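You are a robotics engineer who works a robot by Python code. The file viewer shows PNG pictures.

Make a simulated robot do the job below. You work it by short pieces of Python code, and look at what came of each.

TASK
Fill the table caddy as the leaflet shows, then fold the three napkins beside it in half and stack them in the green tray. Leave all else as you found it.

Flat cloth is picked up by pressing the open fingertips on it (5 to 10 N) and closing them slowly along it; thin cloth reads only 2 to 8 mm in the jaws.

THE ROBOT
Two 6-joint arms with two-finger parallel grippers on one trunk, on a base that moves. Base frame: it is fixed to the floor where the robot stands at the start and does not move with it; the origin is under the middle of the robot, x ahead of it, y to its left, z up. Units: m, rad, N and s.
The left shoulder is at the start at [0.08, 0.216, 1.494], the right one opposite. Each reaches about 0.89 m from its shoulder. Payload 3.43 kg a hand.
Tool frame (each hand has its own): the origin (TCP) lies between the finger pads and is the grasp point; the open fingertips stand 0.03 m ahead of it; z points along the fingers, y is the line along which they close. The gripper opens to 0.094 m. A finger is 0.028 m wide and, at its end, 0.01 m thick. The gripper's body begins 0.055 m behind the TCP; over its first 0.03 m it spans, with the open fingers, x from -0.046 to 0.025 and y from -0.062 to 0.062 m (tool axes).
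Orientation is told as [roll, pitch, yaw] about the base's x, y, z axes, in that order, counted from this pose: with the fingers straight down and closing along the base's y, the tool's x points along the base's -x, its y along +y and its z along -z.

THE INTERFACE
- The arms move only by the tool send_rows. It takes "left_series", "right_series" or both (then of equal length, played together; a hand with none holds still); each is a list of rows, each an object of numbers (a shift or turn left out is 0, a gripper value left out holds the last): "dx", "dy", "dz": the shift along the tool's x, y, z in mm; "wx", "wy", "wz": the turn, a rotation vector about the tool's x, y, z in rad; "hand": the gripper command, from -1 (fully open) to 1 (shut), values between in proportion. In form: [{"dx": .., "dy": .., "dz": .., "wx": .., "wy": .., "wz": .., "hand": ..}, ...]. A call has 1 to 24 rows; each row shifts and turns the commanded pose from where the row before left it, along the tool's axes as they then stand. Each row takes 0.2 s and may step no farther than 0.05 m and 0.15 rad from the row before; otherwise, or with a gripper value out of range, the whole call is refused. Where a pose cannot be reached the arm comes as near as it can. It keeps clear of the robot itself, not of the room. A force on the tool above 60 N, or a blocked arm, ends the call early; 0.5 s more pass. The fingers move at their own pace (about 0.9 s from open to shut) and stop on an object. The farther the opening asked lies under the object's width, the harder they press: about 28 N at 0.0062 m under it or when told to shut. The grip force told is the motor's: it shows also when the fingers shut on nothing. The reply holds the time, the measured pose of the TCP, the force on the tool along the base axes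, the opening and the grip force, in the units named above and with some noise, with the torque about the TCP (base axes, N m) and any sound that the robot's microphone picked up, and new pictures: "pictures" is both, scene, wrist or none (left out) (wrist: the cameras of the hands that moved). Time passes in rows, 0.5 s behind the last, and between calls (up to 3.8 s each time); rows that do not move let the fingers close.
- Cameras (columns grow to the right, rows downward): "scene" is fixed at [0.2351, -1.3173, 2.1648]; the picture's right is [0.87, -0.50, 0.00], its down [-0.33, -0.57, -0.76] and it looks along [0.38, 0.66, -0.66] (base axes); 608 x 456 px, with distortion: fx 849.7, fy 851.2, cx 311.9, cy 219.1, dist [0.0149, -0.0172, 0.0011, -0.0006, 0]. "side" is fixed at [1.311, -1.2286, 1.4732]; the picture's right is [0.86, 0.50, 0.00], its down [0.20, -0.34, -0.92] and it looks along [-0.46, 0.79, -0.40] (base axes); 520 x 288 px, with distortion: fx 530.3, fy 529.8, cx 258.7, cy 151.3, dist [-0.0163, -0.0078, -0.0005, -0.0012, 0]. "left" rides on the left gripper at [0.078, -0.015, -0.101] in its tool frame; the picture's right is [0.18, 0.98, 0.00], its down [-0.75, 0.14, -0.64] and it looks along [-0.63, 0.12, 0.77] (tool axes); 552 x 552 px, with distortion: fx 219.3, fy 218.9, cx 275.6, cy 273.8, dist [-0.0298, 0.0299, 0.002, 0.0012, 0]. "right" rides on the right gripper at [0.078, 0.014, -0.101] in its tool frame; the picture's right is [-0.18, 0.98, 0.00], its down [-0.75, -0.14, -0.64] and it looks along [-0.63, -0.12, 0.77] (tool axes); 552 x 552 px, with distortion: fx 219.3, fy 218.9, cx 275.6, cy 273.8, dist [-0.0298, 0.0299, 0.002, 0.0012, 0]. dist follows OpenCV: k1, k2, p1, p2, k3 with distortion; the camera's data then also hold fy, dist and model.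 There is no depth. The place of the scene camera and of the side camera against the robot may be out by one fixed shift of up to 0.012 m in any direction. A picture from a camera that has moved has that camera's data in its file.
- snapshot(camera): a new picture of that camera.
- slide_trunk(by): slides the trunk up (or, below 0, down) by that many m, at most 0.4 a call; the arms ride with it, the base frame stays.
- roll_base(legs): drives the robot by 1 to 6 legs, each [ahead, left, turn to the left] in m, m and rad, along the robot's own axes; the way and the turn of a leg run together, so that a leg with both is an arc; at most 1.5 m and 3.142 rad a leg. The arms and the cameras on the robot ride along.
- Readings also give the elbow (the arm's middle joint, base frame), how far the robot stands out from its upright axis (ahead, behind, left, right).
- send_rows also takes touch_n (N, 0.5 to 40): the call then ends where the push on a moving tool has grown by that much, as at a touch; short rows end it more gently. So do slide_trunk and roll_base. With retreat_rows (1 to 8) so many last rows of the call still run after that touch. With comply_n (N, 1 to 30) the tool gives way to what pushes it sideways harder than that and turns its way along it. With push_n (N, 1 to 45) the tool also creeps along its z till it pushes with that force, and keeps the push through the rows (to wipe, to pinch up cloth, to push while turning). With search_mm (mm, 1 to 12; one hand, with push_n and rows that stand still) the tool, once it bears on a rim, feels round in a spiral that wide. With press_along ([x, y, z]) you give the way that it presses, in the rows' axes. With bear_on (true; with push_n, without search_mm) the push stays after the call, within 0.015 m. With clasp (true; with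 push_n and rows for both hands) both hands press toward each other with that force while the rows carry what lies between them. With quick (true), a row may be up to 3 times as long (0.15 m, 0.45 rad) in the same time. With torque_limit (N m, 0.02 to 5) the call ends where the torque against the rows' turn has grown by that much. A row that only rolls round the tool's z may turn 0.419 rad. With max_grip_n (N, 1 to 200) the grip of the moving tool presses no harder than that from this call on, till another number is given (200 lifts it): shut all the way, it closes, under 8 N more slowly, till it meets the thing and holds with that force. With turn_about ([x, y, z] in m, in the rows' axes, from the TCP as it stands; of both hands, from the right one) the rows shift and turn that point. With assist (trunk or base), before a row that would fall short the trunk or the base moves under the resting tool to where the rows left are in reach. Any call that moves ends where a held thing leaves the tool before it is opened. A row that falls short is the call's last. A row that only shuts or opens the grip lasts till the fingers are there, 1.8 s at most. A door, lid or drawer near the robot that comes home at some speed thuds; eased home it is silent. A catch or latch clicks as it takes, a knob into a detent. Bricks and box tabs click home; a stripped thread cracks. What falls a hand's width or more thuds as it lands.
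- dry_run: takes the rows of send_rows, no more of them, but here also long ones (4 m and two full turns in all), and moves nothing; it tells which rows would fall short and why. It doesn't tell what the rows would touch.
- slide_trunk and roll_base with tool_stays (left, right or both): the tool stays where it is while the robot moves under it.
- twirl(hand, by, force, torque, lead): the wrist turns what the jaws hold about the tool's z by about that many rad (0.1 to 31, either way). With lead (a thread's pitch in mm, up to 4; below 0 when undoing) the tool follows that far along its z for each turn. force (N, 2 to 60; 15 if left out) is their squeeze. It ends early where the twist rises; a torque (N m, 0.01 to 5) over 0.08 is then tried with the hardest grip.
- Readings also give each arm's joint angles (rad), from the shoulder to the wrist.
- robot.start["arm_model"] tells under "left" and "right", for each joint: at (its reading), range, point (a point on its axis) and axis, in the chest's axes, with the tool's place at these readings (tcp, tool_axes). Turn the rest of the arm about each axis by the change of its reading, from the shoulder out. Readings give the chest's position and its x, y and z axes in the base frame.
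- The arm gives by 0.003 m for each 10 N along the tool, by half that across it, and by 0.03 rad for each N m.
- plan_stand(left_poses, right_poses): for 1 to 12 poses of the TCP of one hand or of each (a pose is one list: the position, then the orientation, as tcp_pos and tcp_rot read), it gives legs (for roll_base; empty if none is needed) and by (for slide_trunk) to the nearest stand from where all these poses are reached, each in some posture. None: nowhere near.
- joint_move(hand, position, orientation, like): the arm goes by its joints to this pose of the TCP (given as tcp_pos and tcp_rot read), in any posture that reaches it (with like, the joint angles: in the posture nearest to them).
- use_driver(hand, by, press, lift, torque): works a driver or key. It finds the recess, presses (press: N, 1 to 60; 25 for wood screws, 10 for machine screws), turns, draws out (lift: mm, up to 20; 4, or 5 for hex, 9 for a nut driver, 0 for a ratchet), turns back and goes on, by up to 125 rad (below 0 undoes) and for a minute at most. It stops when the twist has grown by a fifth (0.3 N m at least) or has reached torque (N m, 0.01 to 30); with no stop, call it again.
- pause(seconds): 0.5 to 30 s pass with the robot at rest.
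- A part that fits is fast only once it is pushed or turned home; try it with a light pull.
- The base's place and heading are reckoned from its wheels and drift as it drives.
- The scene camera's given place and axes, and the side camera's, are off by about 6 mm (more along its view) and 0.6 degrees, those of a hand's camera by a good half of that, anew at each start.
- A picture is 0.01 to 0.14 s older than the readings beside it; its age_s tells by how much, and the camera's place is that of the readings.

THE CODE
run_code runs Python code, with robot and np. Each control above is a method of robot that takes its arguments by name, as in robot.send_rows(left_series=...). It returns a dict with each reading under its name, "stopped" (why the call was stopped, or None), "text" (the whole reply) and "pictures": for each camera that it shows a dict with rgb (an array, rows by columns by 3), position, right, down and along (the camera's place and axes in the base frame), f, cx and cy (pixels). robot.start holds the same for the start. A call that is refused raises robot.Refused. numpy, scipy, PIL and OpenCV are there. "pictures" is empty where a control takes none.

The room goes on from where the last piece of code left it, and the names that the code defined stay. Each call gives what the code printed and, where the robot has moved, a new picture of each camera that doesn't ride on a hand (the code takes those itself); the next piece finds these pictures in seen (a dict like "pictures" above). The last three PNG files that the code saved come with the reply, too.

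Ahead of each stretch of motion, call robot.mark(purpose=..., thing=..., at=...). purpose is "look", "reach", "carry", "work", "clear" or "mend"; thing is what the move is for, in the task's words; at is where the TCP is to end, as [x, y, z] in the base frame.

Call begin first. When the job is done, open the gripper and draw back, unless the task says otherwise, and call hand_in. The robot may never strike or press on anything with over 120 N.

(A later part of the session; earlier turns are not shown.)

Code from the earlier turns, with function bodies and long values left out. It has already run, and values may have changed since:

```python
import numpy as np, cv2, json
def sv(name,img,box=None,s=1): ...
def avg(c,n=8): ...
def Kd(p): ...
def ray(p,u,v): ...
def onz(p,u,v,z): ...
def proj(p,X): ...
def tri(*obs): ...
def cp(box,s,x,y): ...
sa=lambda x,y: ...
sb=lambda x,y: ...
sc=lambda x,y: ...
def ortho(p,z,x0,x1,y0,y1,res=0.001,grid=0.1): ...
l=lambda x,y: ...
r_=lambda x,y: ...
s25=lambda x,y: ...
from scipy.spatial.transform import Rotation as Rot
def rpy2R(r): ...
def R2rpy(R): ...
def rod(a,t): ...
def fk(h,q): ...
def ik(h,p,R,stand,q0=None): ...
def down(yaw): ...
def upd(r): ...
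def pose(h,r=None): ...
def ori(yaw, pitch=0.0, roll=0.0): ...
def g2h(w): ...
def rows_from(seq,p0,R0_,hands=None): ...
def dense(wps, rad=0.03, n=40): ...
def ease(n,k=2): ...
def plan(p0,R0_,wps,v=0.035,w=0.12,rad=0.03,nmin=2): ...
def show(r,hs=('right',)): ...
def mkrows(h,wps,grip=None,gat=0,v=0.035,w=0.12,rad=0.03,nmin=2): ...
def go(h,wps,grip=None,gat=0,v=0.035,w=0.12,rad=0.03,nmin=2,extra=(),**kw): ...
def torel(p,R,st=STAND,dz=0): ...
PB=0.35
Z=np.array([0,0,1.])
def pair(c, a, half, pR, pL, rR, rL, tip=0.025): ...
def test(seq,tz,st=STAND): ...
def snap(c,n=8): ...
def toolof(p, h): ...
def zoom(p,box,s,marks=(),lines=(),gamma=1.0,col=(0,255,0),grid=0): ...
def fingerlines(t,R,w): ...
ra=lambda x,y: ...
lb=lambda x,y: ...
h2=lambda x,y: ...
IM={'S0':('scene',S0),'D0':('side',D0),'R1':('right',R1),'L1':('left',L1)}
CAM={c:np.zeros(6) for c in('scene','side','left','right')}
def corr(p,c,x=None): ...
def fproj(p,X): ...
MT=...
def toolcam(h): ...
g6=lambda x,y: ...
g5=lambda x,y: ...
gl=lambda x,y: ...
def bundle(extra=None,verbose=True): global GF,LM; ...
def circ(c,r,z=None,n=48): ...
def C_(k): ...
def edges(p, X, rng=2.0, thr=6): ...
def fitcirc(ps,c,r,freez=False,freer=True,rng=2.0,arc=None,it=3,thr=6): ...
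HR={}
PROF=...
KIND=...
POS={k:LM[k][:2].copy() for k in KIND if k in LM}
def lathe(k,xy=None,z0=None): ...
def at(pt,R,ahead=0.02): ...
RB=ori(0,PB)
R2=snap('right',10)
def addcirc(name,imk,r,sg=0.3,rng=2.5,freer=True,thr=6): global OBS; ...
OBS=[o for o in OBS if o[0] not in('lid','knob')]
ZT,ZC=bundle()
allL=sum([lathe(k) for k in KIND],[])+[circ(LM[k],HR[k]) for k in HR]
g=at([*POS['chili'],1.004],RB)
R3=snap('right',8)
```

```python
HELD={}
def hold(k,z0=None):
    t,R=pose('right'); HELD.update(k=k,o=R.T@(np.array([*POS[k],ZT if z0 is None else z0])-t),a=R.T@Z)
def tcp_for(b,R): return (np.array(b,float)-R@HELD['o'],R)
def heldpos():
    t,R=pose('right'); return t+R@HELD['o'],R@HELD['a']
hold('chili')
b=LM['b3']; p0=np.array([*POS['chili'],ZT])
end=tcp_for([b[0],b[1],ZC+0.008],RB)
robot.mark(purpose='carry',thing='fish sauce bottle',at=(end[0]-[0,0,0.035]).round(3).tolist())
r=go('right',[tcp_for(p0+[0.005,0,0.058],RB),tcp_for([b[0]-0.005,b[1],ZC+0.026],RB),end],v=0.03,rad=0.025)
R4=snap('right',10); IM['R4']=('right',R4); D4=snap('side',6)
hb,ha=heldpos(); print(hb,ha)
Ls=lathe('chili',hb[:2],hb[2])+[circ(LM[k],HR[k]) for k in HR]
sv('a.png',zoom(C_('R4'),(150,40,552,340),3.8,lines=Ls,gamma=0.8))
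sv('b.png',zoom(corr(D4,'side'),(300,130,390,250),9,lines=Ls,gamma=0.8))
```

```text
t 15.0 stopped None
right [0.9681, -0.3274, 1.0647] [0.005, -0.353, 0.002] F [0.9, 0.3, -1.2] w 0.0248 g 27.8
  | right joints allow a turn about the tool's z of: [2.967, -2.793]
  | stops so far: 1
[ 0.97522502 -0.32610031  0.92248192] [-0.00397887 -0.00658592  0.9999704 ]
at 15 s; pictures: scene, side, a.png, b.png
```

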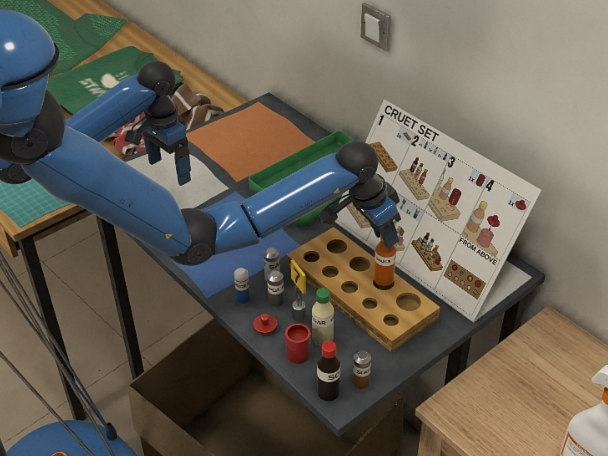

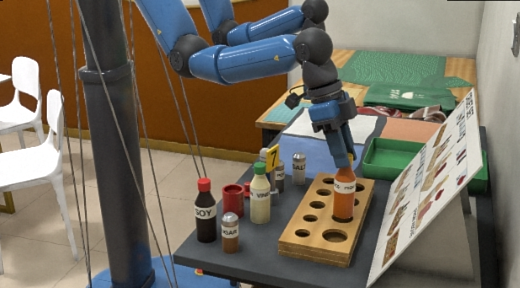

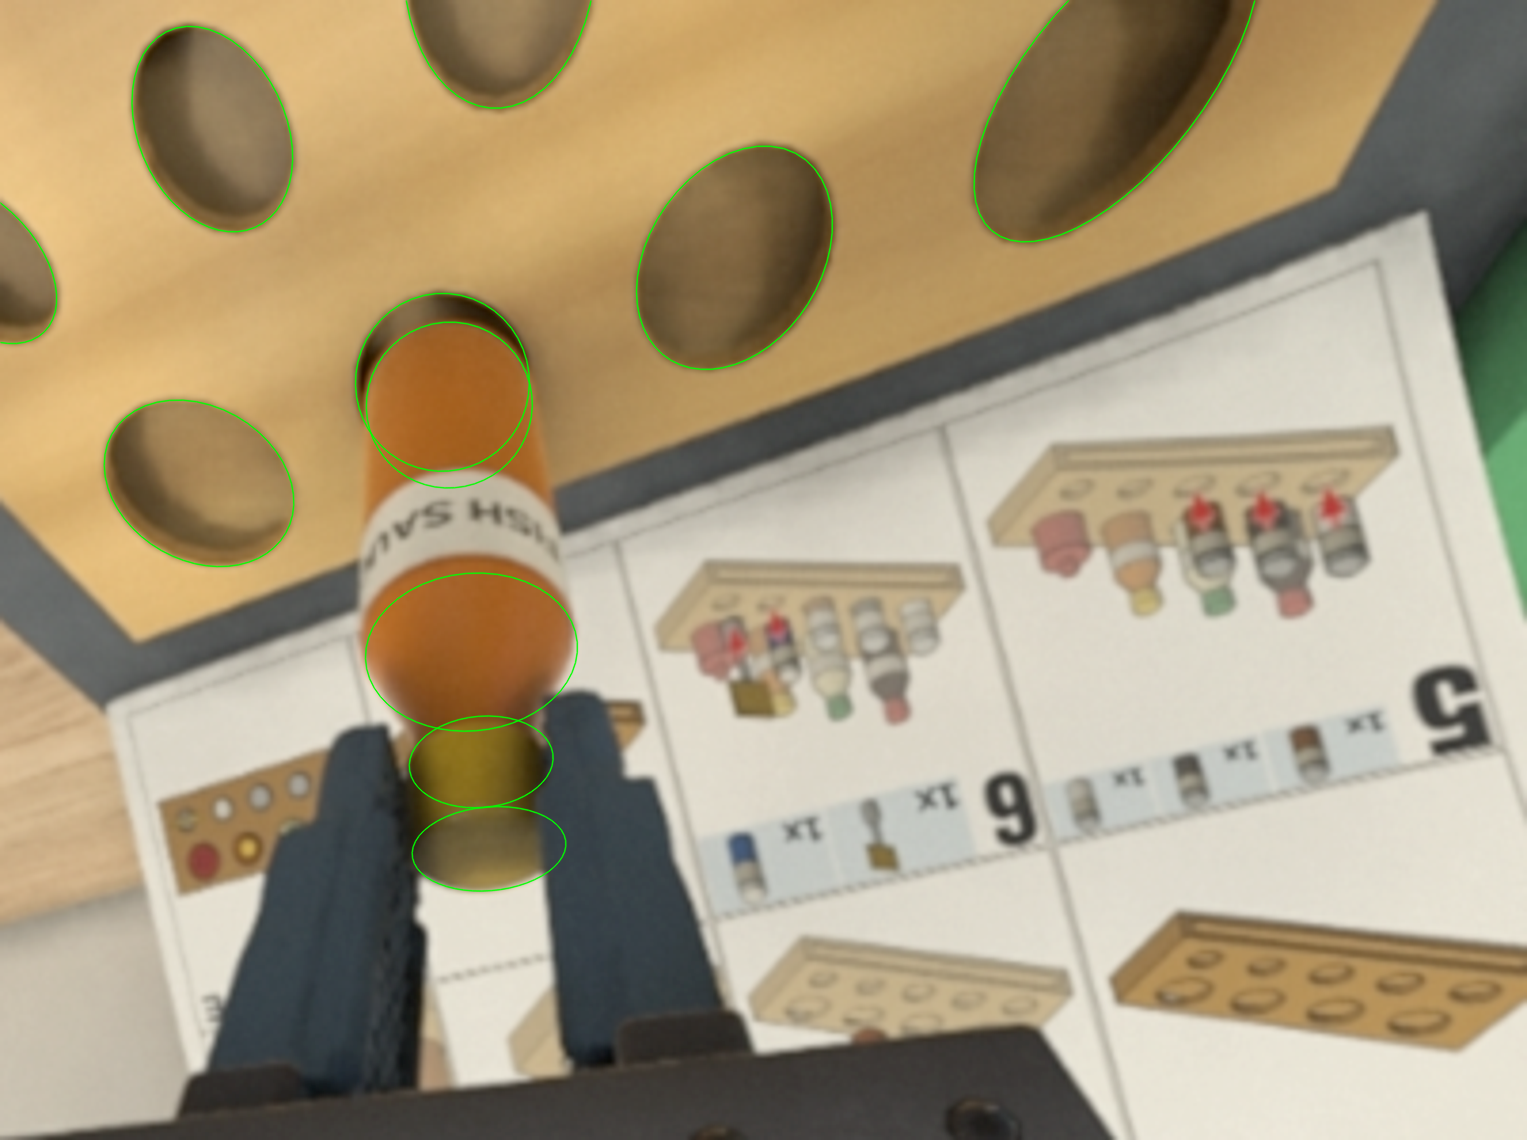

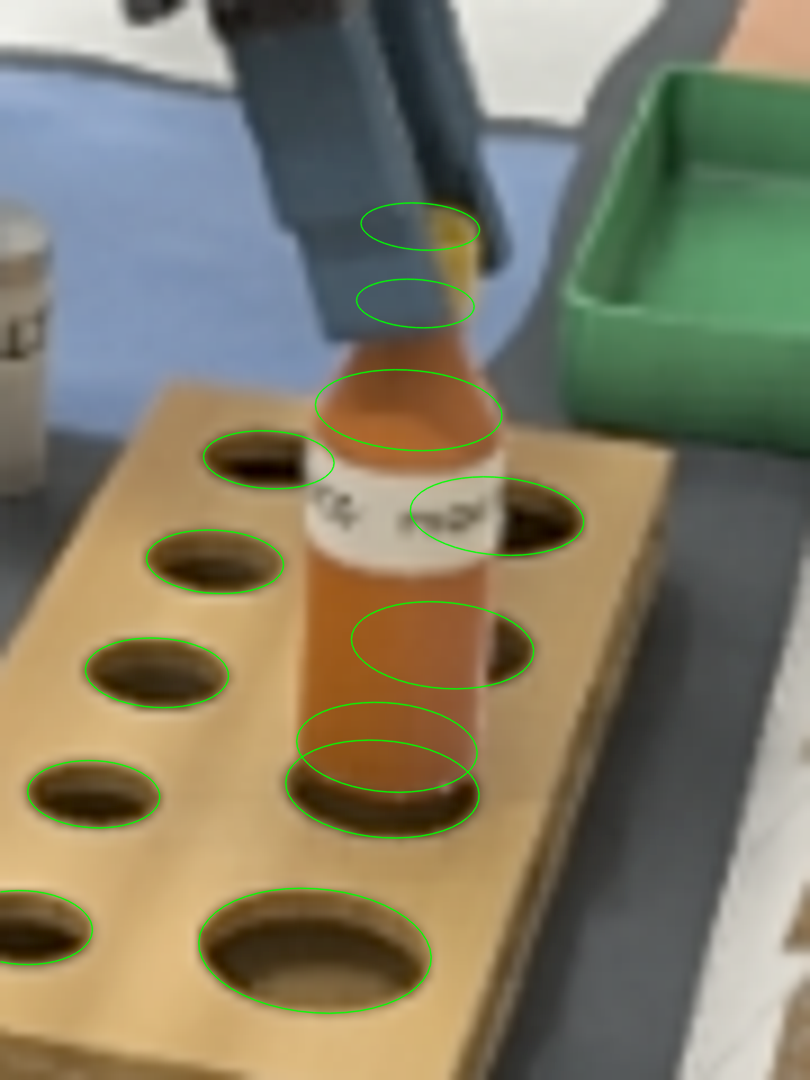

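```python
def neararc(c,lim=0.25):
    def f(p,X):
        d=p['position'][:2]-c[:2]; d/=np.linalg.norm(d); e=X[:,:2]-c[:2]; e/=np.linalg.norm(e,axis=1)[:,None]
        return e@d>lim
    return f
for k in['b2','b4','f5']: addcirc(k,'R4',HR[k],0.2)
p=C_('R4')
c=np.array([hb[0],hb[1],hb[2]+0.002])
print(fitcirc([p],c,0.0205,freer=False,arc=neararc(c)),fitcirc([p],c,0.0205,freer=True,arc=neararc(c,0.1)))
print(fitcirc([p],LM['b3'],0.022,freer=False,arc=neararc(LM['b3'],0.1)))
pd=corr(D4,'side'); print(fitcirc([pd],c,0.0205,freer=False,arc=neararc(c,0.1)))
ZT,ZC=bundle(verbose=False); print(ZT,ZC,LM['b3'],CAM['right'])
p=C_('R4')
print(fitcirc([p],c,0.0205,freer=False,arc=neararc(c)),fitcirc([p],LM['b3'],0.022,freer=False,arc=neararc(LM['b3'],0.1)))
print([robot.snapshot(camera='right')['pictures']['right']['along'] for i in range(3)])
def ttool(p,h='right'):
    Rc=Rot.from_matrix(np.array([p['right'],p['down'],p['along']]).T).as_matrix(); Rt=Rc@MT[h][1].T
    return p['position']-Rt@MT[h][0],Rt
for q in(R3,R4): t,R=ttool(q); print(t.round(4),R2rpy(R).round(4))
```

```text
b2 R4 [0.  0.3] r 0.0222 e 0.08 75
b4 R4 [-0.2  0.4] r 0.0252 e 0.09 75
f5 R4 [-0.   0.3] r 0.0153 e 0.06 75
(array([ 0.97482262, -0.32593992,  0.92448193,  0.0205001 ]), 0.2672168799099448, 33) (array([ 0.97575239, -0.32603419,  0.92448192,  0.02127697]), 0.17263880227730743, 35)
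(array([ 0.97499938, -0.32707392,  0.9141084 ,  0.02199998]), 0.09856967887861302, 36)
(array([ 0.97646317, -0.32855166,  0.92448192,  0.02049998]), 0.1697283517890017, 39)
0.8801386967676774 0.9137419905261083 [ 0.97554059 -0.32716785  0.91377192] [-0.00051709 -0.00269204  0.00148305  0.00173525  0.00116449 -0.00220075]
(array([ 0.97494933, -0.3259555 ,  0.92448193,  0.0205001 ]), 0.3028732466813042, 33) (array([ 0.97530862, -0.32714178,  0.91377192,  0.02199997]), 0.06921517316868173, 35)
[array([ 0.8576, -0.1101, -0.5023]), array([ 0.8576, -0.1101, -0.5023]), array([ 0.8576, -0.1101, -0.5023])]
[ 0.8104 -0.4354  1.0227] [-0.0025 -0.3498  0.0053]
[ 0.9681 -0.3273  1.0649] [ 0.0058 -0.3525  0.0018]
at 15 s; pictures: none, as the robot has not moved
```

```python
PROF['bottle']=[(0.021,0.002),(0.021,0.086),(0.0128,0.114),(0.0128,0.1325)]
def insert(dxy,zrim=None,zfloor=0.886,touch=6,over=0.003):
    zrim=ZC if zrim is None else zrim
    t,R=pose('right'); hb,_=heldpos(); z=hb[2]
    zs=[zrim+0.002,zrim-0.0005,zrim-0.003]; zs=[q for q in zs if q<z-0.001]
    n=max(1,int(np.ceil((zs[-1]-zfloor-0.003)/0.005)))
    if zs[-1]>zfloor+0.004: zs+=list(np.linspace(zs[-1],zfloor+0.003,n+1)[1:])
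    zs+=list(np.arange(zs[-1]-0.0015,zfloor-over-1e-4,-0.0015))
    seq=[(t+[dxy[0],dxy[1],q-z],R) for q in zs]
    r=upd(robot.send_rows(right_series=rows_from(seq,t,R),touch_n=touch)); show(r); print('bottom',heldpos()[0].round(4)); return r
r=insert((-0.0001,-0.0011))
R5=snap('right',6); D5=snap('side',4); hb,_=heldpos()
Ls=lathe('chili',hb[:2],hb[2])+[circ(LM[k],HR[k]) for k in HR]
sv('a.png',zoom(corr(R5,'right'),(150,40,552,340),3,lines=Ls,gamma=0.8))
sv('b.png',zoom(corr(D5,'side'),(300,130,390,250),7,lines=Ls,gamma=0.8))
```

```text
t 17.6 stopped stopped in row 10 (right hand): the force on the tool changed by as much as was asked; the commanded pose now lies on the row's line, as far along as the tool got
right [0.9688, -0.3286, 1.0347] [0.004, -0.353, 0.002] F [0.7, 0.3, -0.3] w 0.0248 g 28.5
  | right joints allow a turn about the tool's z of: [2.967, -2.793]
  | stops so far: 1
  | stopped in row 10 (right hand): the force on the tool changed by as much as was asked; the commanded pose now lies on the row's line, as far along as the tool got
bottom [ 0.9759 -0.3274  0.8925]
at 18 s; pictures: scene, side, a.png, b.png
```

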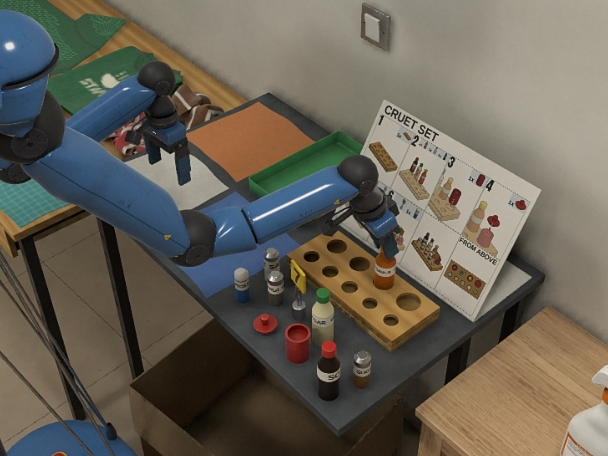

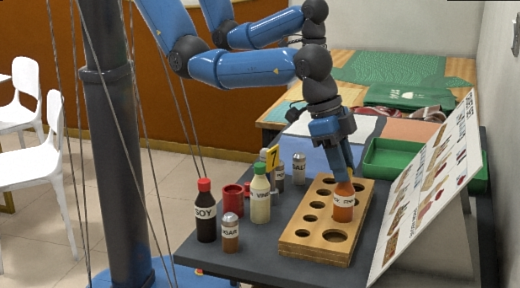

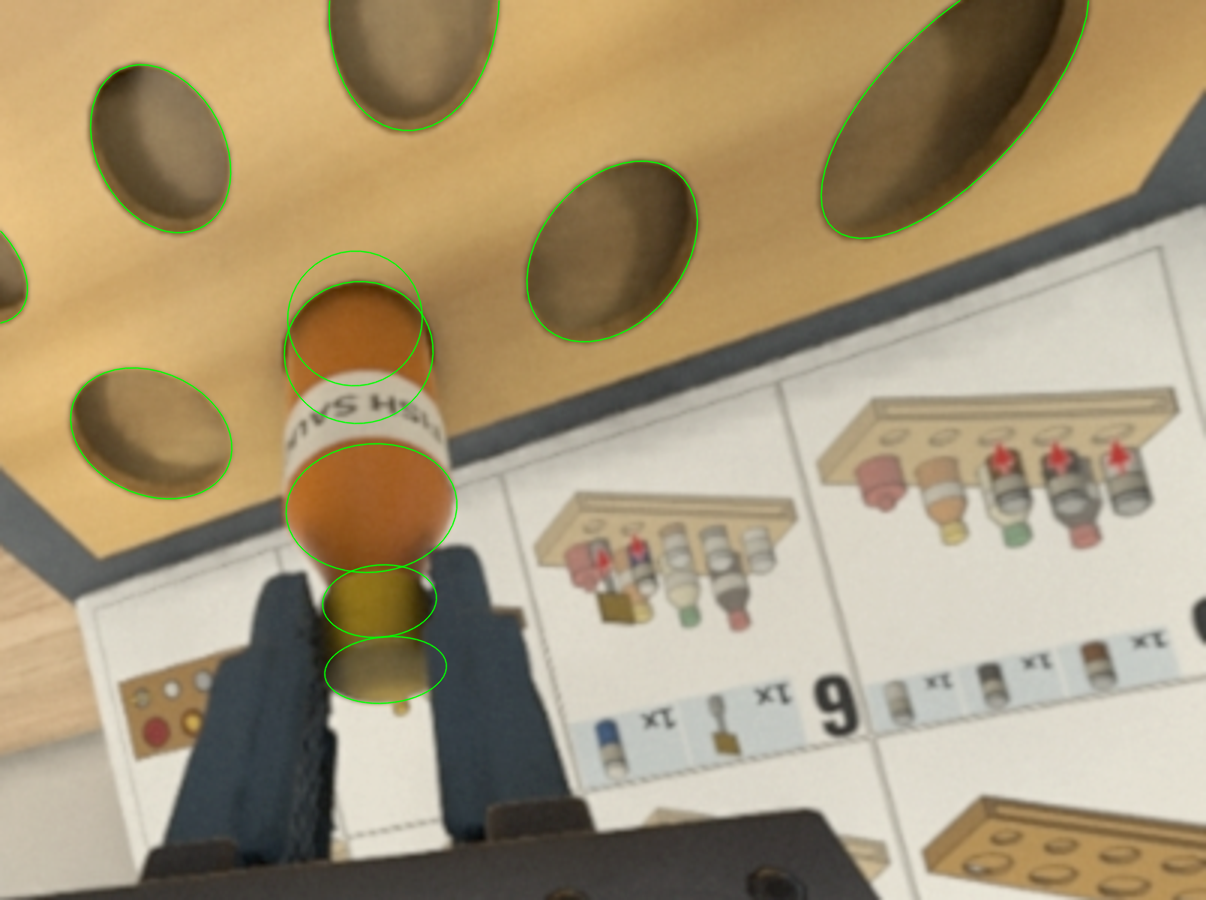

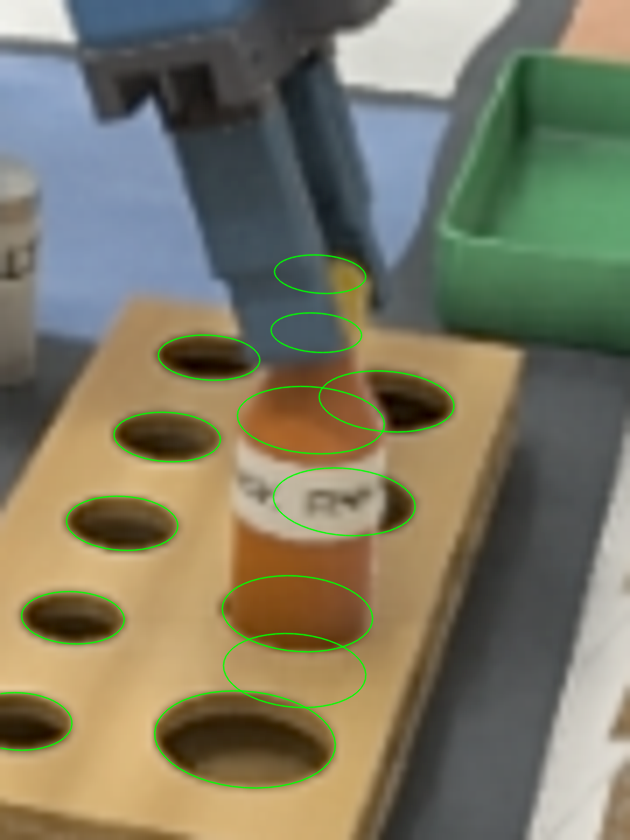

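```python
s8=lambda x,y:(C_('S0'),*cp((225,235),8,x,y)); r1=lambda x,y:(C_('R1'),*ra(x,y)); d10=lambda x,y:(C_('D0'),*cp((185,135),10,x,y))
FL=tri(s8(537,203),r1(1182,758),d10(930,96)); FR=tri(s8(637,322),r1(967,796),d10(824,170)); print(FL,FR,tri(s8(630,470),r1(900,664)),tri(s8(528,345),r1(1097,620)))
ZF=0.892
def release(w=0.042):
    return [{'hand':g2h(w)}]
def regrab(k,g,wopen,wnext,via,up=0.04,down=0.04,v=0.035,close=True,w=0.12):
    t,R=pose('right')
    rows=[{'hand':g2h(wopen)}]
    wps=[(t+[0,0,up],R)]+via+[(g[0]+[0,0,down],g[1])]
    seq=plan(t,R,wps,v,w,0.02)
    hands=[None]*len(seq)
    if abs(wnext-wopen)>0.003: hands[min(3,len(seq)-1)]=g2h(wnext)
    return rows+rows_from(seq,t,R,hands)
g=at([*POS['vin'],1.004],RB)
t,R=pose('right')
robot.mark(purpose='clear',thing='fish sauce bottle',at=(t+[0,0,0.04]).round(3).tolist())
r=upd(robot.send_rows(right_series=[{'hand':g2h(0.042)}])); show(r)
robot.mark(purpose='reach',thing='vinegar bottle',at=g[0].round(3).tolist())
r=go('right',[(t+[-0.005,0,0.045],RB),(g[0]+[0,0,0.055],RB),(g[0]+[0,0,0.012],RB)],rad=0.02,v=0.032)
R6=snap('right',6)
sv('a.png',zoom(corr(R6,'right'),(150,40,552,340),3.5,lines=lathe('vin')+lathe('chili',LM['b3'][:2],ZF),gamma=0.8))
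```

```text
(array([ 0.7923448 , -0.26958608,  1.01994085]), [0.0004, 0.001, 0.0007]) (array([ 0.79239773, -0.31796494,  1.0197631 ]), [0.0002, 0.0, 0.0003]) (array([ 0.78903163, -0.31964951,  0.97230248]), [0.0, 0.0]) (array([ 0.78843798, -0.26990029,  0.97277725]), [0.0002, 0.0002])
t 18.3 stopped None
right [0.9678, -0.328, 1.0344] [0.004, -0.353, 0.004] F [1.5, 0.4, -0.9] w 0.0419 g 0.0
  | left_mean force: [0.98, 0.77, 1.22]
  | right_mean force: [1.24, 0.53, -0.77]
  | right joints allow a turn about the tool's z of: [2.967, -2.793]
  | stops so far: 1
t 20.8 stopped None
right [0.7959, -0.3696, 1.0352] [-0.004, -0.347, -0.004] F [1.7, 1.7, -0.7] w 0.0419 g 0.1
  | right joints allow a turn about the tool's z of: [3.142, -2.618]
  | stops so far: 1
at 21 s; pictures: scene, side, a.png
```

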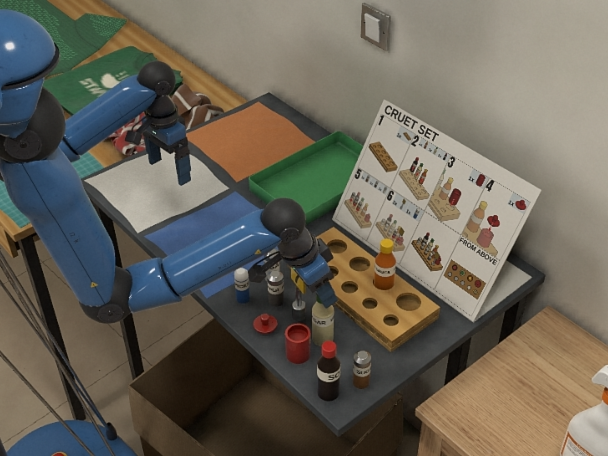

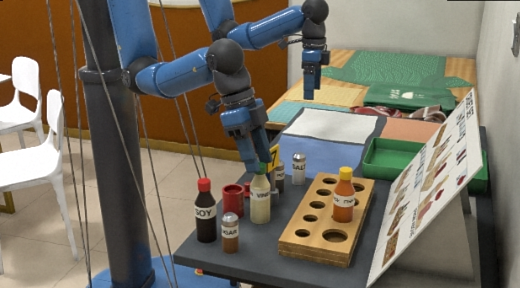

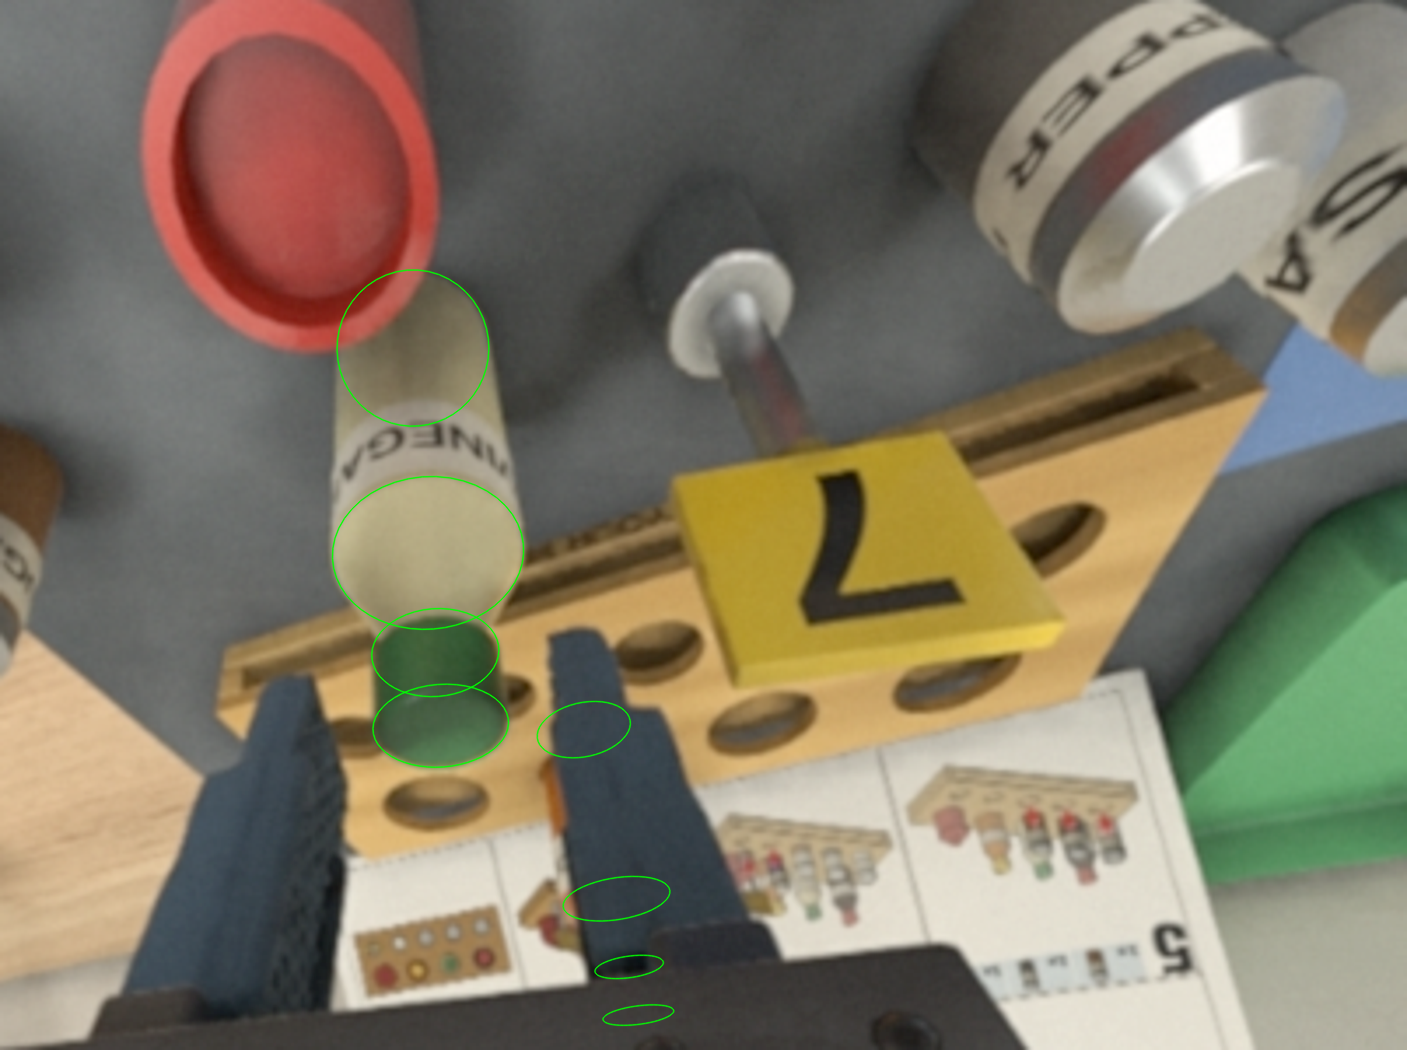

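```python
IM['R6']=('right',R6)
def grip(g,v=0.012,hand=1,**kw):
    t,R=pose('right')
    return go('right',[(g[0],R)],v=v,extra=[{},{'hand':hand}],**kw)
def check(k,hole,rb,zb=0.002,box=(150,40,552,340),zrim=None):
    Rr=snap('right',10); p=corr(Rr,'right'); t,R=ttool(Rr); hb=t+R@HELD['o']
    c=hb+[0,0,zb]; x,e,n=fitcirc([p],c,rb,freer=False,arc=neararc(c,0.1),thr=4); xf,ef,_=fitcirc([p],c,rb,freer=True,arc=neararc(c,0.1),thr=4)
    y,e2,n2=fitcirc([p],LM[hole],HR[hole]+0.0002,freer=False,arc=neararc(LM[hole],0.1))
    print('pred bottom',hb.round(4),'fit',x.round(4),round(e,2),n,'free r',xf.round(4),round(ef,2)); print('hole',LM[hole].round(4),'fit',y.round(4),round(e2,2),n2)
    print('delta pred',((LM[hole]-hb)[:2]*1000).round(1),'delta fit',((y[:2]-x[:2])*1000).round(1))
    Ls=lathe(k,hb[:2],hb[2])+[circ(LM[q],HR[q]) for q in HR]
    sv('a.png',zoom(p,box,3.5,lines=Ls,gamma=0.8))
    Dd=snap('side',6); pd=corr(Dd,'side'); u=fproj(pd,LM[hole])[0].astype(int)
    sv('b.png',zoom(pd,(u[0]-40,u[1]-80,u[0]+40,u[1]+25),8,lines=Ls,gamma=0.8))
    return Rr
r=grip(g)
assert 0.022<r['right_gripper_width']<0.028
hold('vin'); b=LM['b2']; p0=np.array([*POS['vin'],ZT])
end=tcp_for([b[0],b[1],ZC+0.008],RB)
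robot.mark(purpose='carry',thing='vinegar bottle',at=(end[0]-[0,0,0.03]).round(3).tolist())
r=go('right',[tcp_for(p0+[0.005,0,0.058],RB),tcp_for([0.88,-0.31,ZC+0.026],RB),tcp_for([b[0]-0.005,b[1],ZC+0.026],RB),end],v=0.03,rad=0.025)
R7=check('vin','b2',0.021)
```

```text
t 22.5 stopped None
right [0.7963, -0.3687, 1.0231] [-0.002, -0.346, -0.004] F [-0.5, 1.4, 0.0] w 0.0248 g 28.3
  | left_mean force: [0.83, 0.79, 0.58]
  | right_mean force: [-0.33, 1.63, -0.57]
  | right joints allow a turn about the tool's z of: [3.142, -2.618]
  | stops so far: 1
t 25.3 stopped None
right [0.9551, -0.2565, 1.0647] [0.005, -0.347, -0.007] F [1.0, 1.9, -1.7] w 0.0248 g 27.7
  | right joints allow a turn about the tool's z of: [2.967, -2.967]
  | stops so far: 1
pred bottom [ 0.9619 -0.256   0.9218] fit [ 0.9626 -0.2561  0.9238  0.021 ] 0.17 35 free r [ 0.9629 -0.2561  0.9238  0.0212] 0.17
hole [ 0.9625 -0.2562  0.9138] fit [ 0.9621 -0.2562  0.9138  0.0221] 0.07 35
delta pred [ 0.6 -0.2] delta fit [-0.6 -0.1]
at 25 s; pictures: scene, side, a.png, b.png
```

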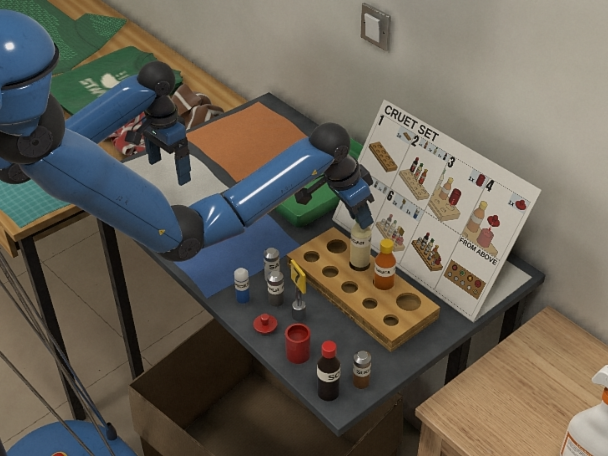

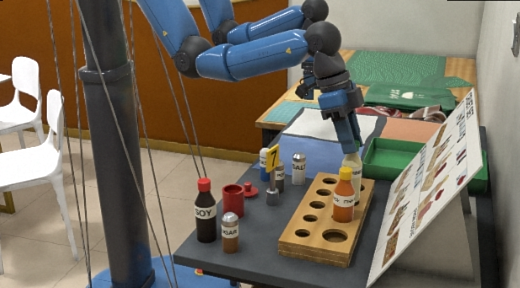

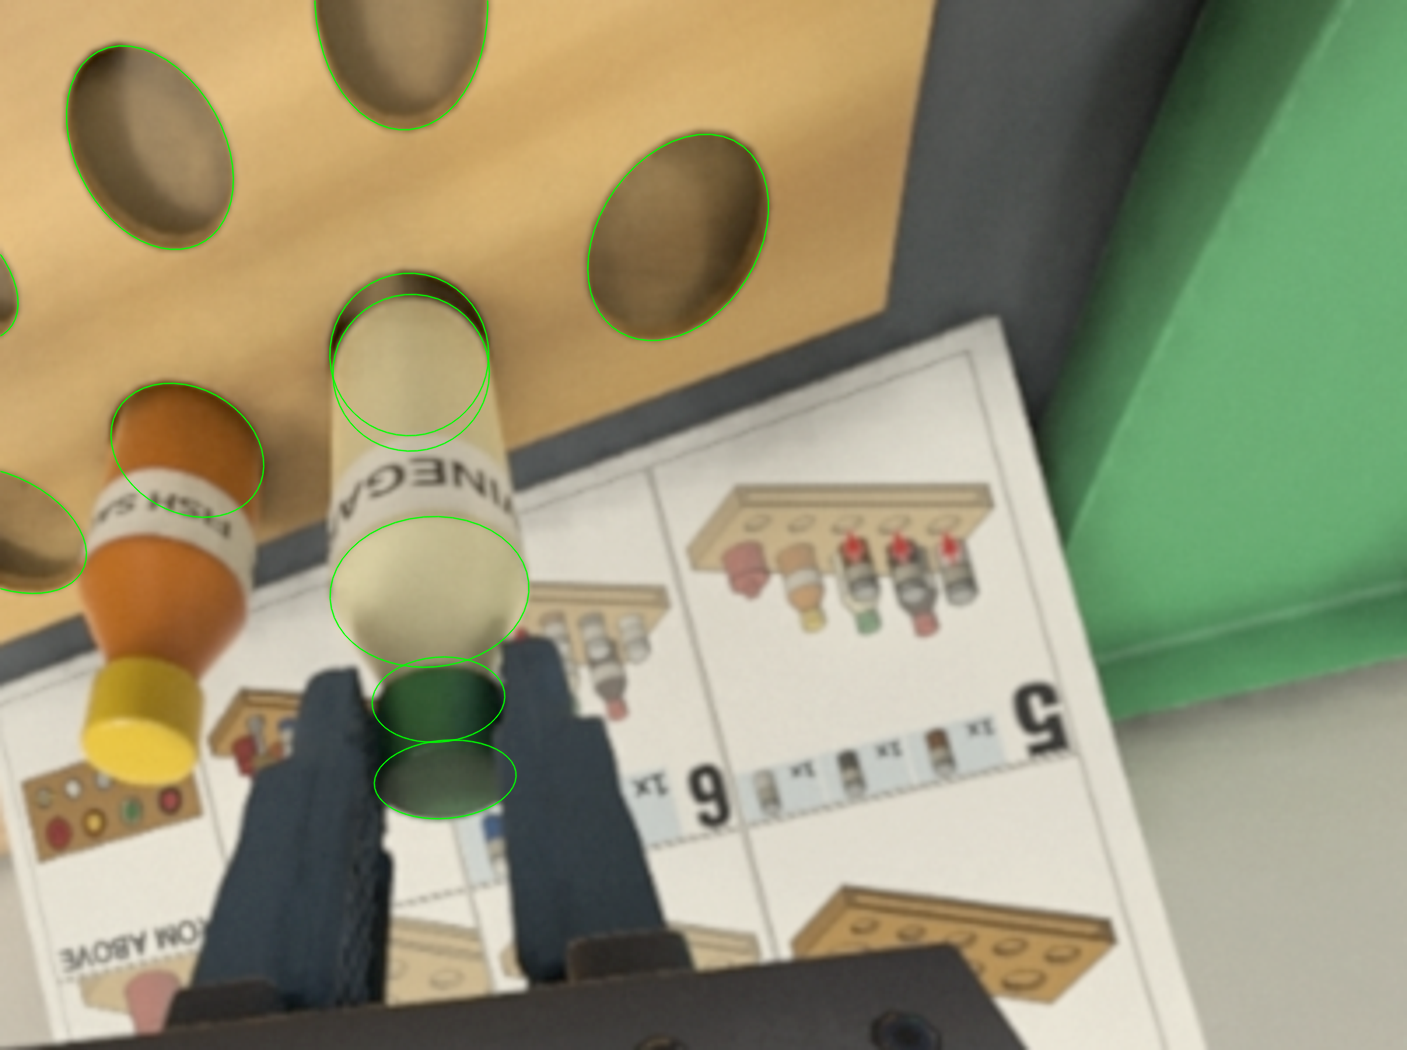

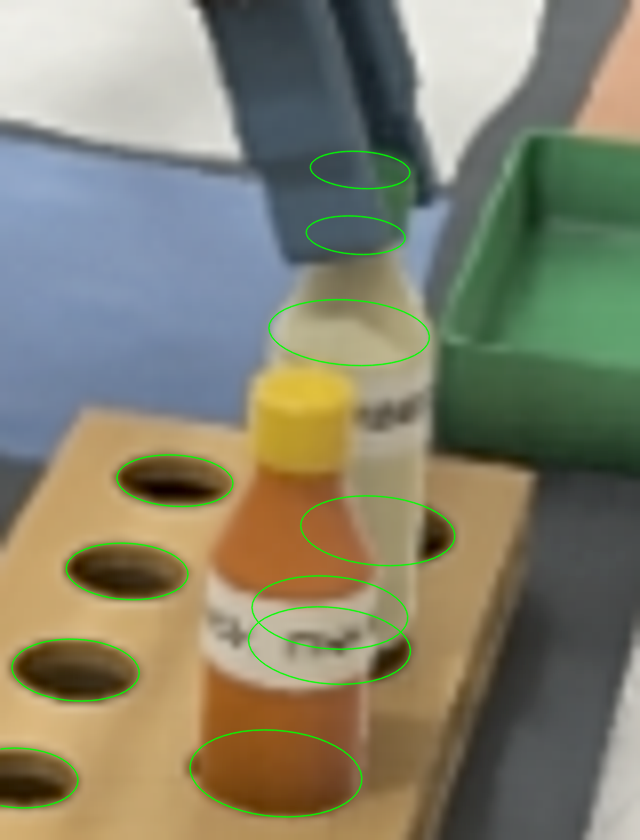

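```python
r=insert((-0.0004,-0.0001),zfloor=ZF)
assert heldpos()[0][2]<0.895
def letgo(thing,w=0.042,up=0.045):
    t,R=pose('right')
    robot.mark(purpose='clear',thing=thing,at=(t+[0,0,up]).round(3).tolist())
    r=upd(robot.send_rows(right_series=[{'hand':g2h(w)}])); show(r); return t,R
t,R=letgo('vinegar bottle')
g=at([*POS['soy'],1.004],RB)
robot.mark(purpose='reach',thing='soy bottle',at=g[0].round(3).tolist())
r=go('right',[(t+[-0.005,0,0.047],RB),(g[0]+[0,0,0.058],RB),(g[0]+[0,0,0.012],RB)],rad=0.02,v=0.036)
R8=snap('right',6)
sv('a.png',zoom(corr(R8,'right'),(150,40,552,340),3.5,lines=lathe('soy')+lathe('sugar')+lathe('pot'),gamma=0.8))
```

```text
t 27.9 stopped None
right [0.9552, -0.2563, 1.0349] [0.005, -0.347, -0.005] F [0.3, 0.0, 1.6] w 0.0248 g 27.7
  | right joints allow a turn about the tool's z of: [2.967, -2.967]
  | stops so far: 1
bottom [ 0.9618 -0.256   0.8919]
t 29.6 stopped None
right [0.9555, -0.2559, 1.0352] [0.005, -0.347, -0.005] F [1.3, 0.3, -1.0] w 0.0419 g 0.1
  | left_mean force: [0.35, 0.6, -0.04]
  | right_mean force: [0.57, 0.25, -1.13]
  | right joints allow a turn about the tool's z of: [2.967, -2.967]
  | stops so far: 1
t 33.2 stopped None
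right [0.7396, -0.4875, 1.0326] [0.0, -0.354, 0.005] F [-0.5, -0.2, -2.0] w 0.0419 g 0.1
  | right joints allow a turn about the tool's z of: [3.491, -2.269]
  | stops so far: 1
at 33 s; pictures: scene, side, a.png
```

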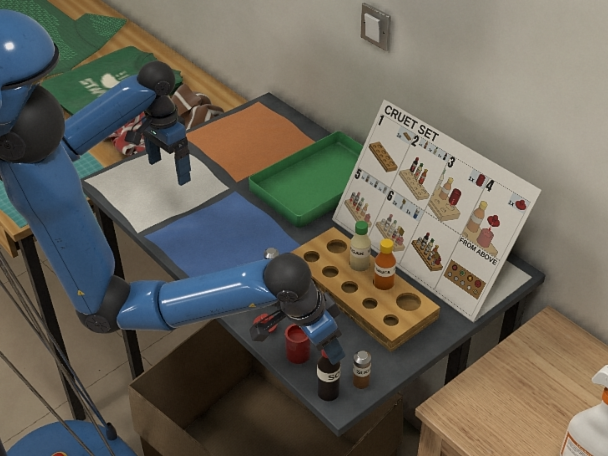

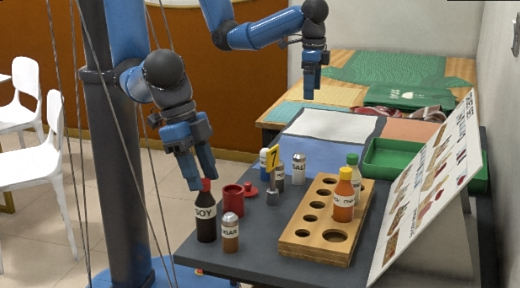

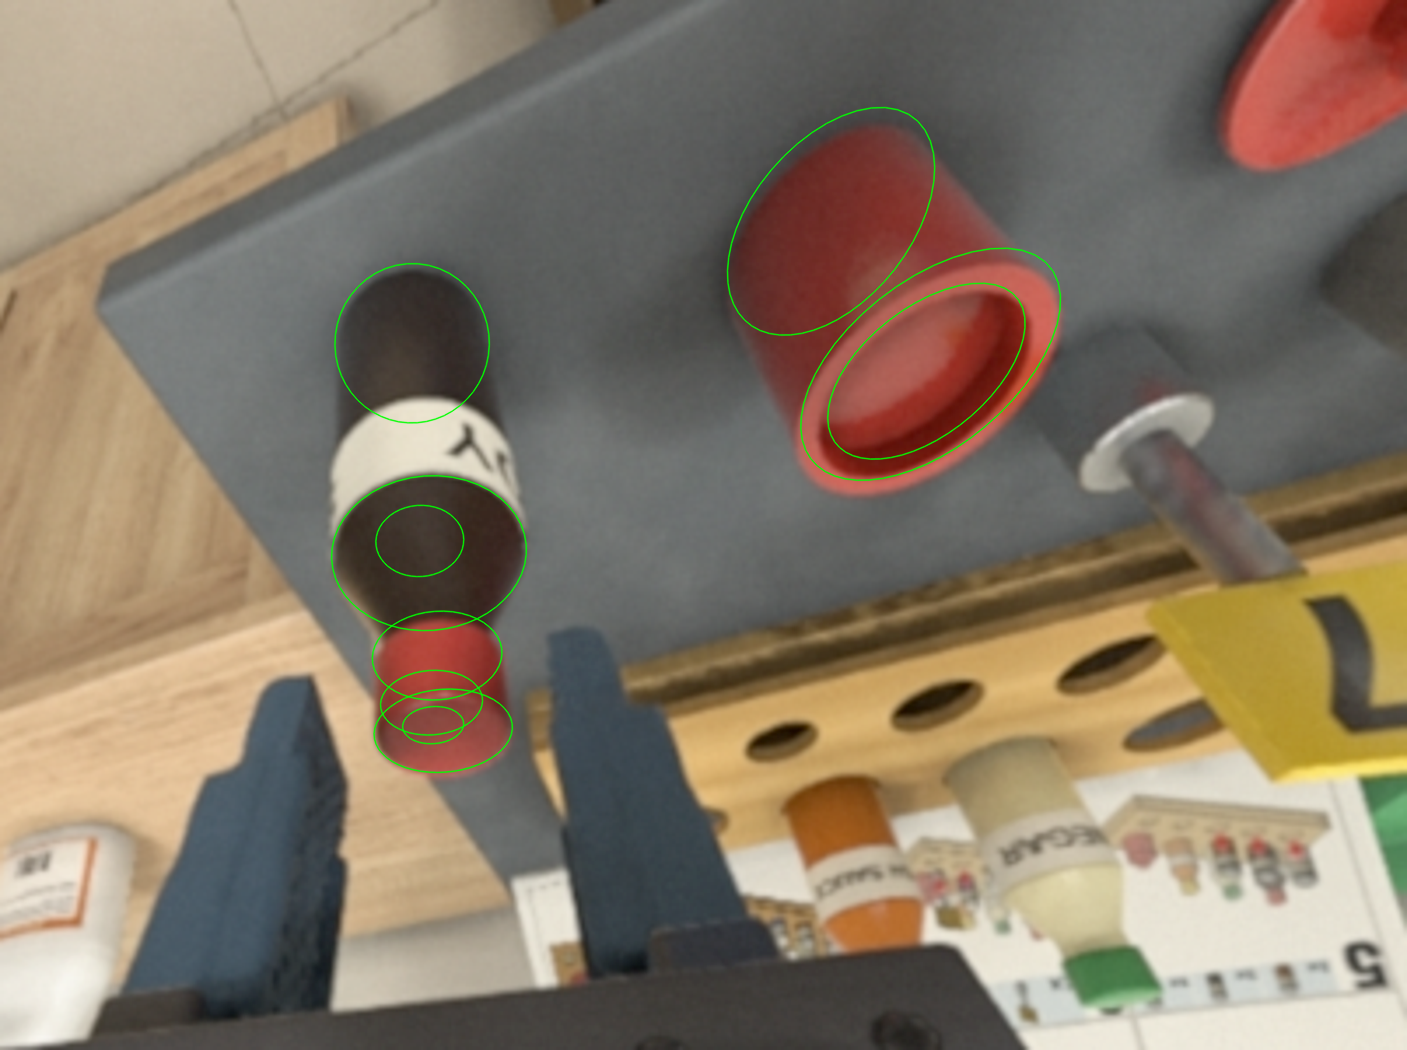

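```python
IM['R8']=('right',R8)
POS['soy']=POS['soy']+[0.0006,0]
g=at([*POS['soy'],1.004],RB)
r=grip(g)
assert 0.022<r['right_gripper_width']<0.028
hold('soy'); b=LM['b1']; p0=np.array([*POS['soy'],ZT])
end=tcp_for([b[0],b[1],ZC+0.008],RB)
robot.mark(purpose='carry',thing='soy bottle',at=(end[0]-[0,0,0.03]).round(3).tolist())
r=go('right',[tcp_for(p0+[0.003,0.005,0.07],RB),tcp_for([0.835,-0.395,0.962],RB),tcp_for([0.895,-0.22,0.95],RB),tcp_for([b[0]-0.004,b[1],ZC+0.026],RB),end],v=0.033,rad=0.04)
R9=check('soy','b1',0.021)
```

```text
t 35.9 stopped None
right [0.7372, -0.4867, 1.0231] [0.003, -0.36, 0.002] F [2.0, 2.4, 1.7] w 0.0251 g 28.3
  | left_mean force: [1.13, 1.19, 0.05]
  | right_mean force: [1.7, 1.21, 0.03]
  | right joints allow a turn about the tool's z of: [3.491, -2.269]
  | stops so far: 1
t 39.5 stopped None
right [0.9427, -0.1846, 1.0608] [-0.007, -0.34, 0.005] F [2.5, 1.2, -2.3] w 0.0251 g 27.5
  | right joints allow a turn about the tool's z of: [2.793, -3.142]
  | stops so far: 1
pred bottom [ 0.9482 -0.1857  0.9178] fit [ 0.9484 -0.1843  0.9198  0.021 ] 0.32 29 free r [ 0.9483 -0.1843  0.9198  0.0209] 0.32
hole [ 0.9495 -0.1851  0.9139] fit [ 0.9494 -0.1861  0.9139  0.0221] 0.16 36
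delta pred [1.3 0.5] delta fit [ 1.  -1.8]
at 40 s; pictures: scene, side, a.png, b.png
```

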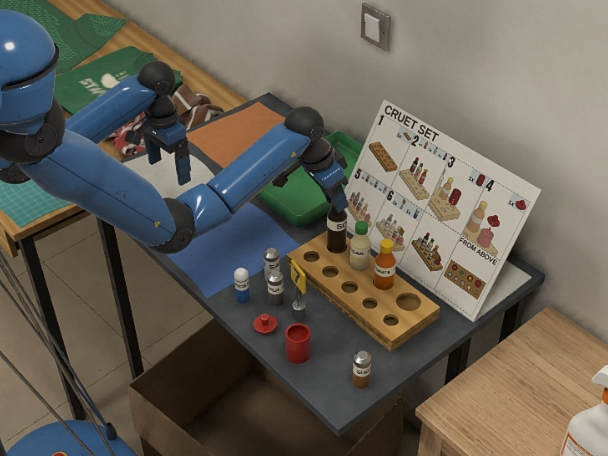

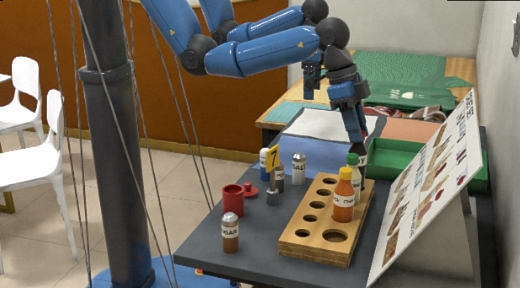

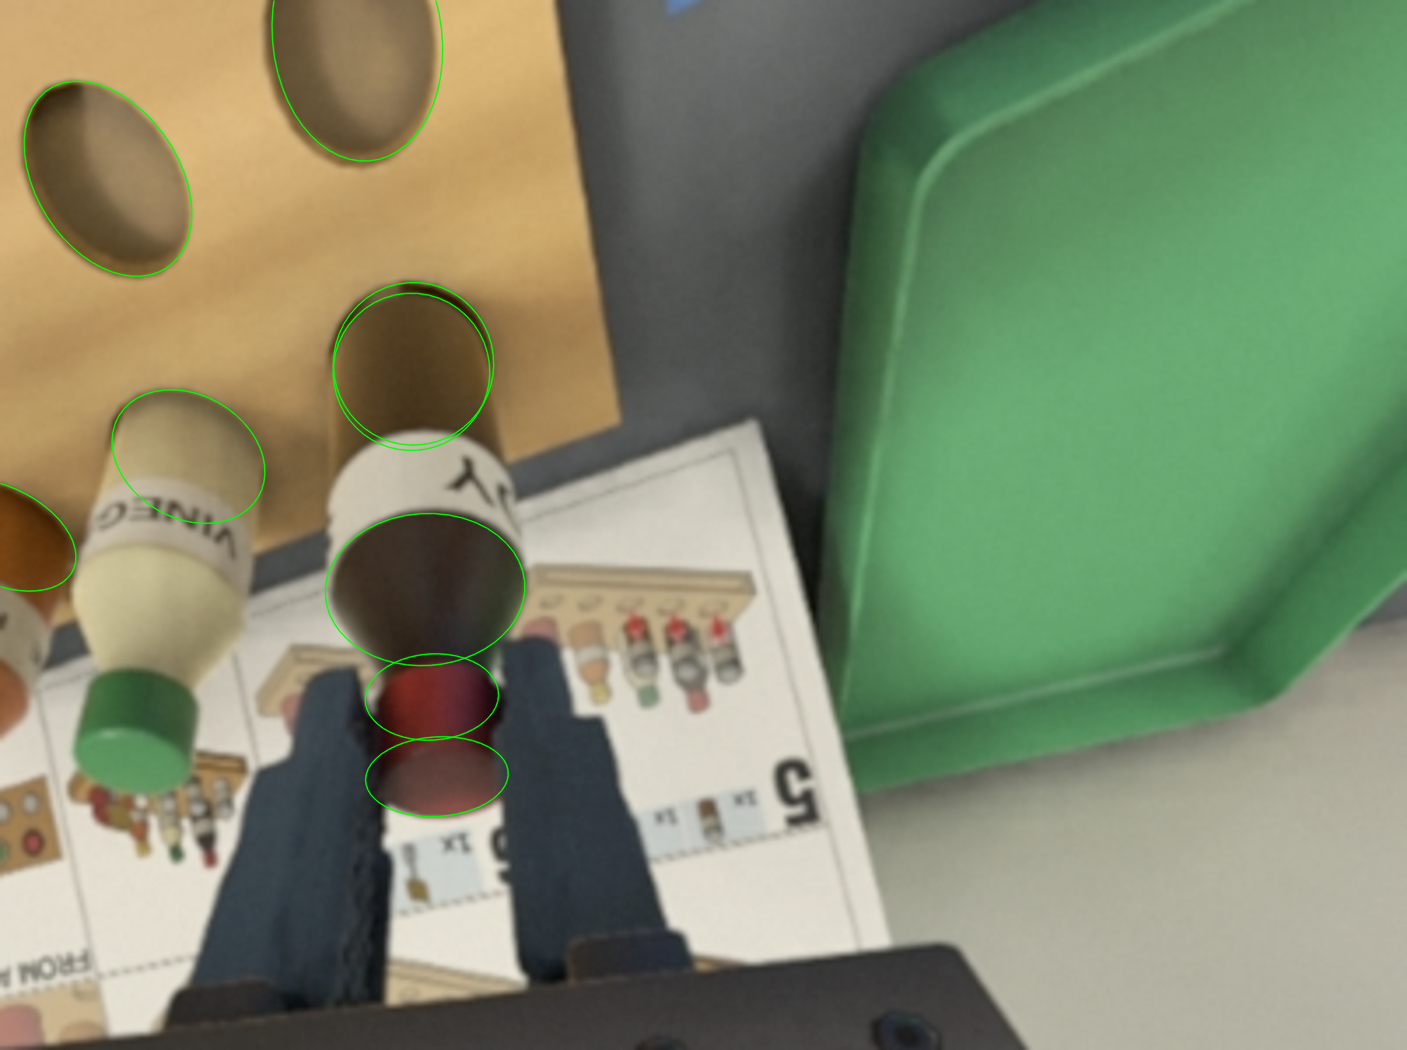

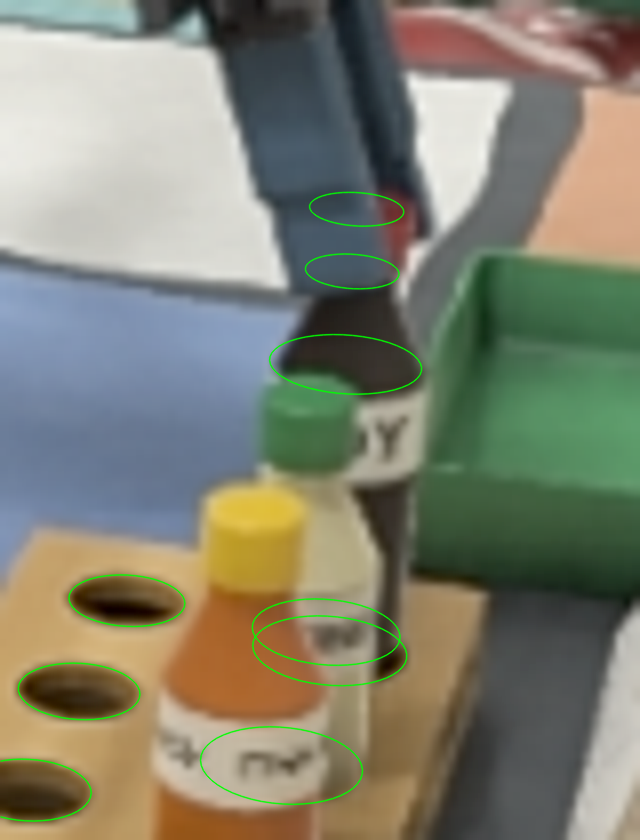

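```python
R9=check('soy','b1',0.021)
t,R=ttool(R9); print(t.round(4),R2rpy(R).round(4))
sv('c.png',zoom(corr(R9,'right'),(230,105,310,205),12,gamma=0.6))
```

```text
pred bottom [ 0.9482 -0.1857  0.9178] fit [ 0.9482 -0.1842  0.9198  0.021 ] 0.31 29 free r [ 0.9458 -0.1842  0.9198  0.0203] 0.17
hole [ 0.9495 -0.1851  0.9139] fit [ 0.9494 -0.1861  0.9139  0.0221] 0.07 36
delta pred [1.3 0.5] delta fit [ 1.2 -1.9]
[ 0.9425 -0.1845  1.0609] [-0.0068 -0.3413  0.005 ]
at 40 s; pictures: a.png, b.png, c.png
```

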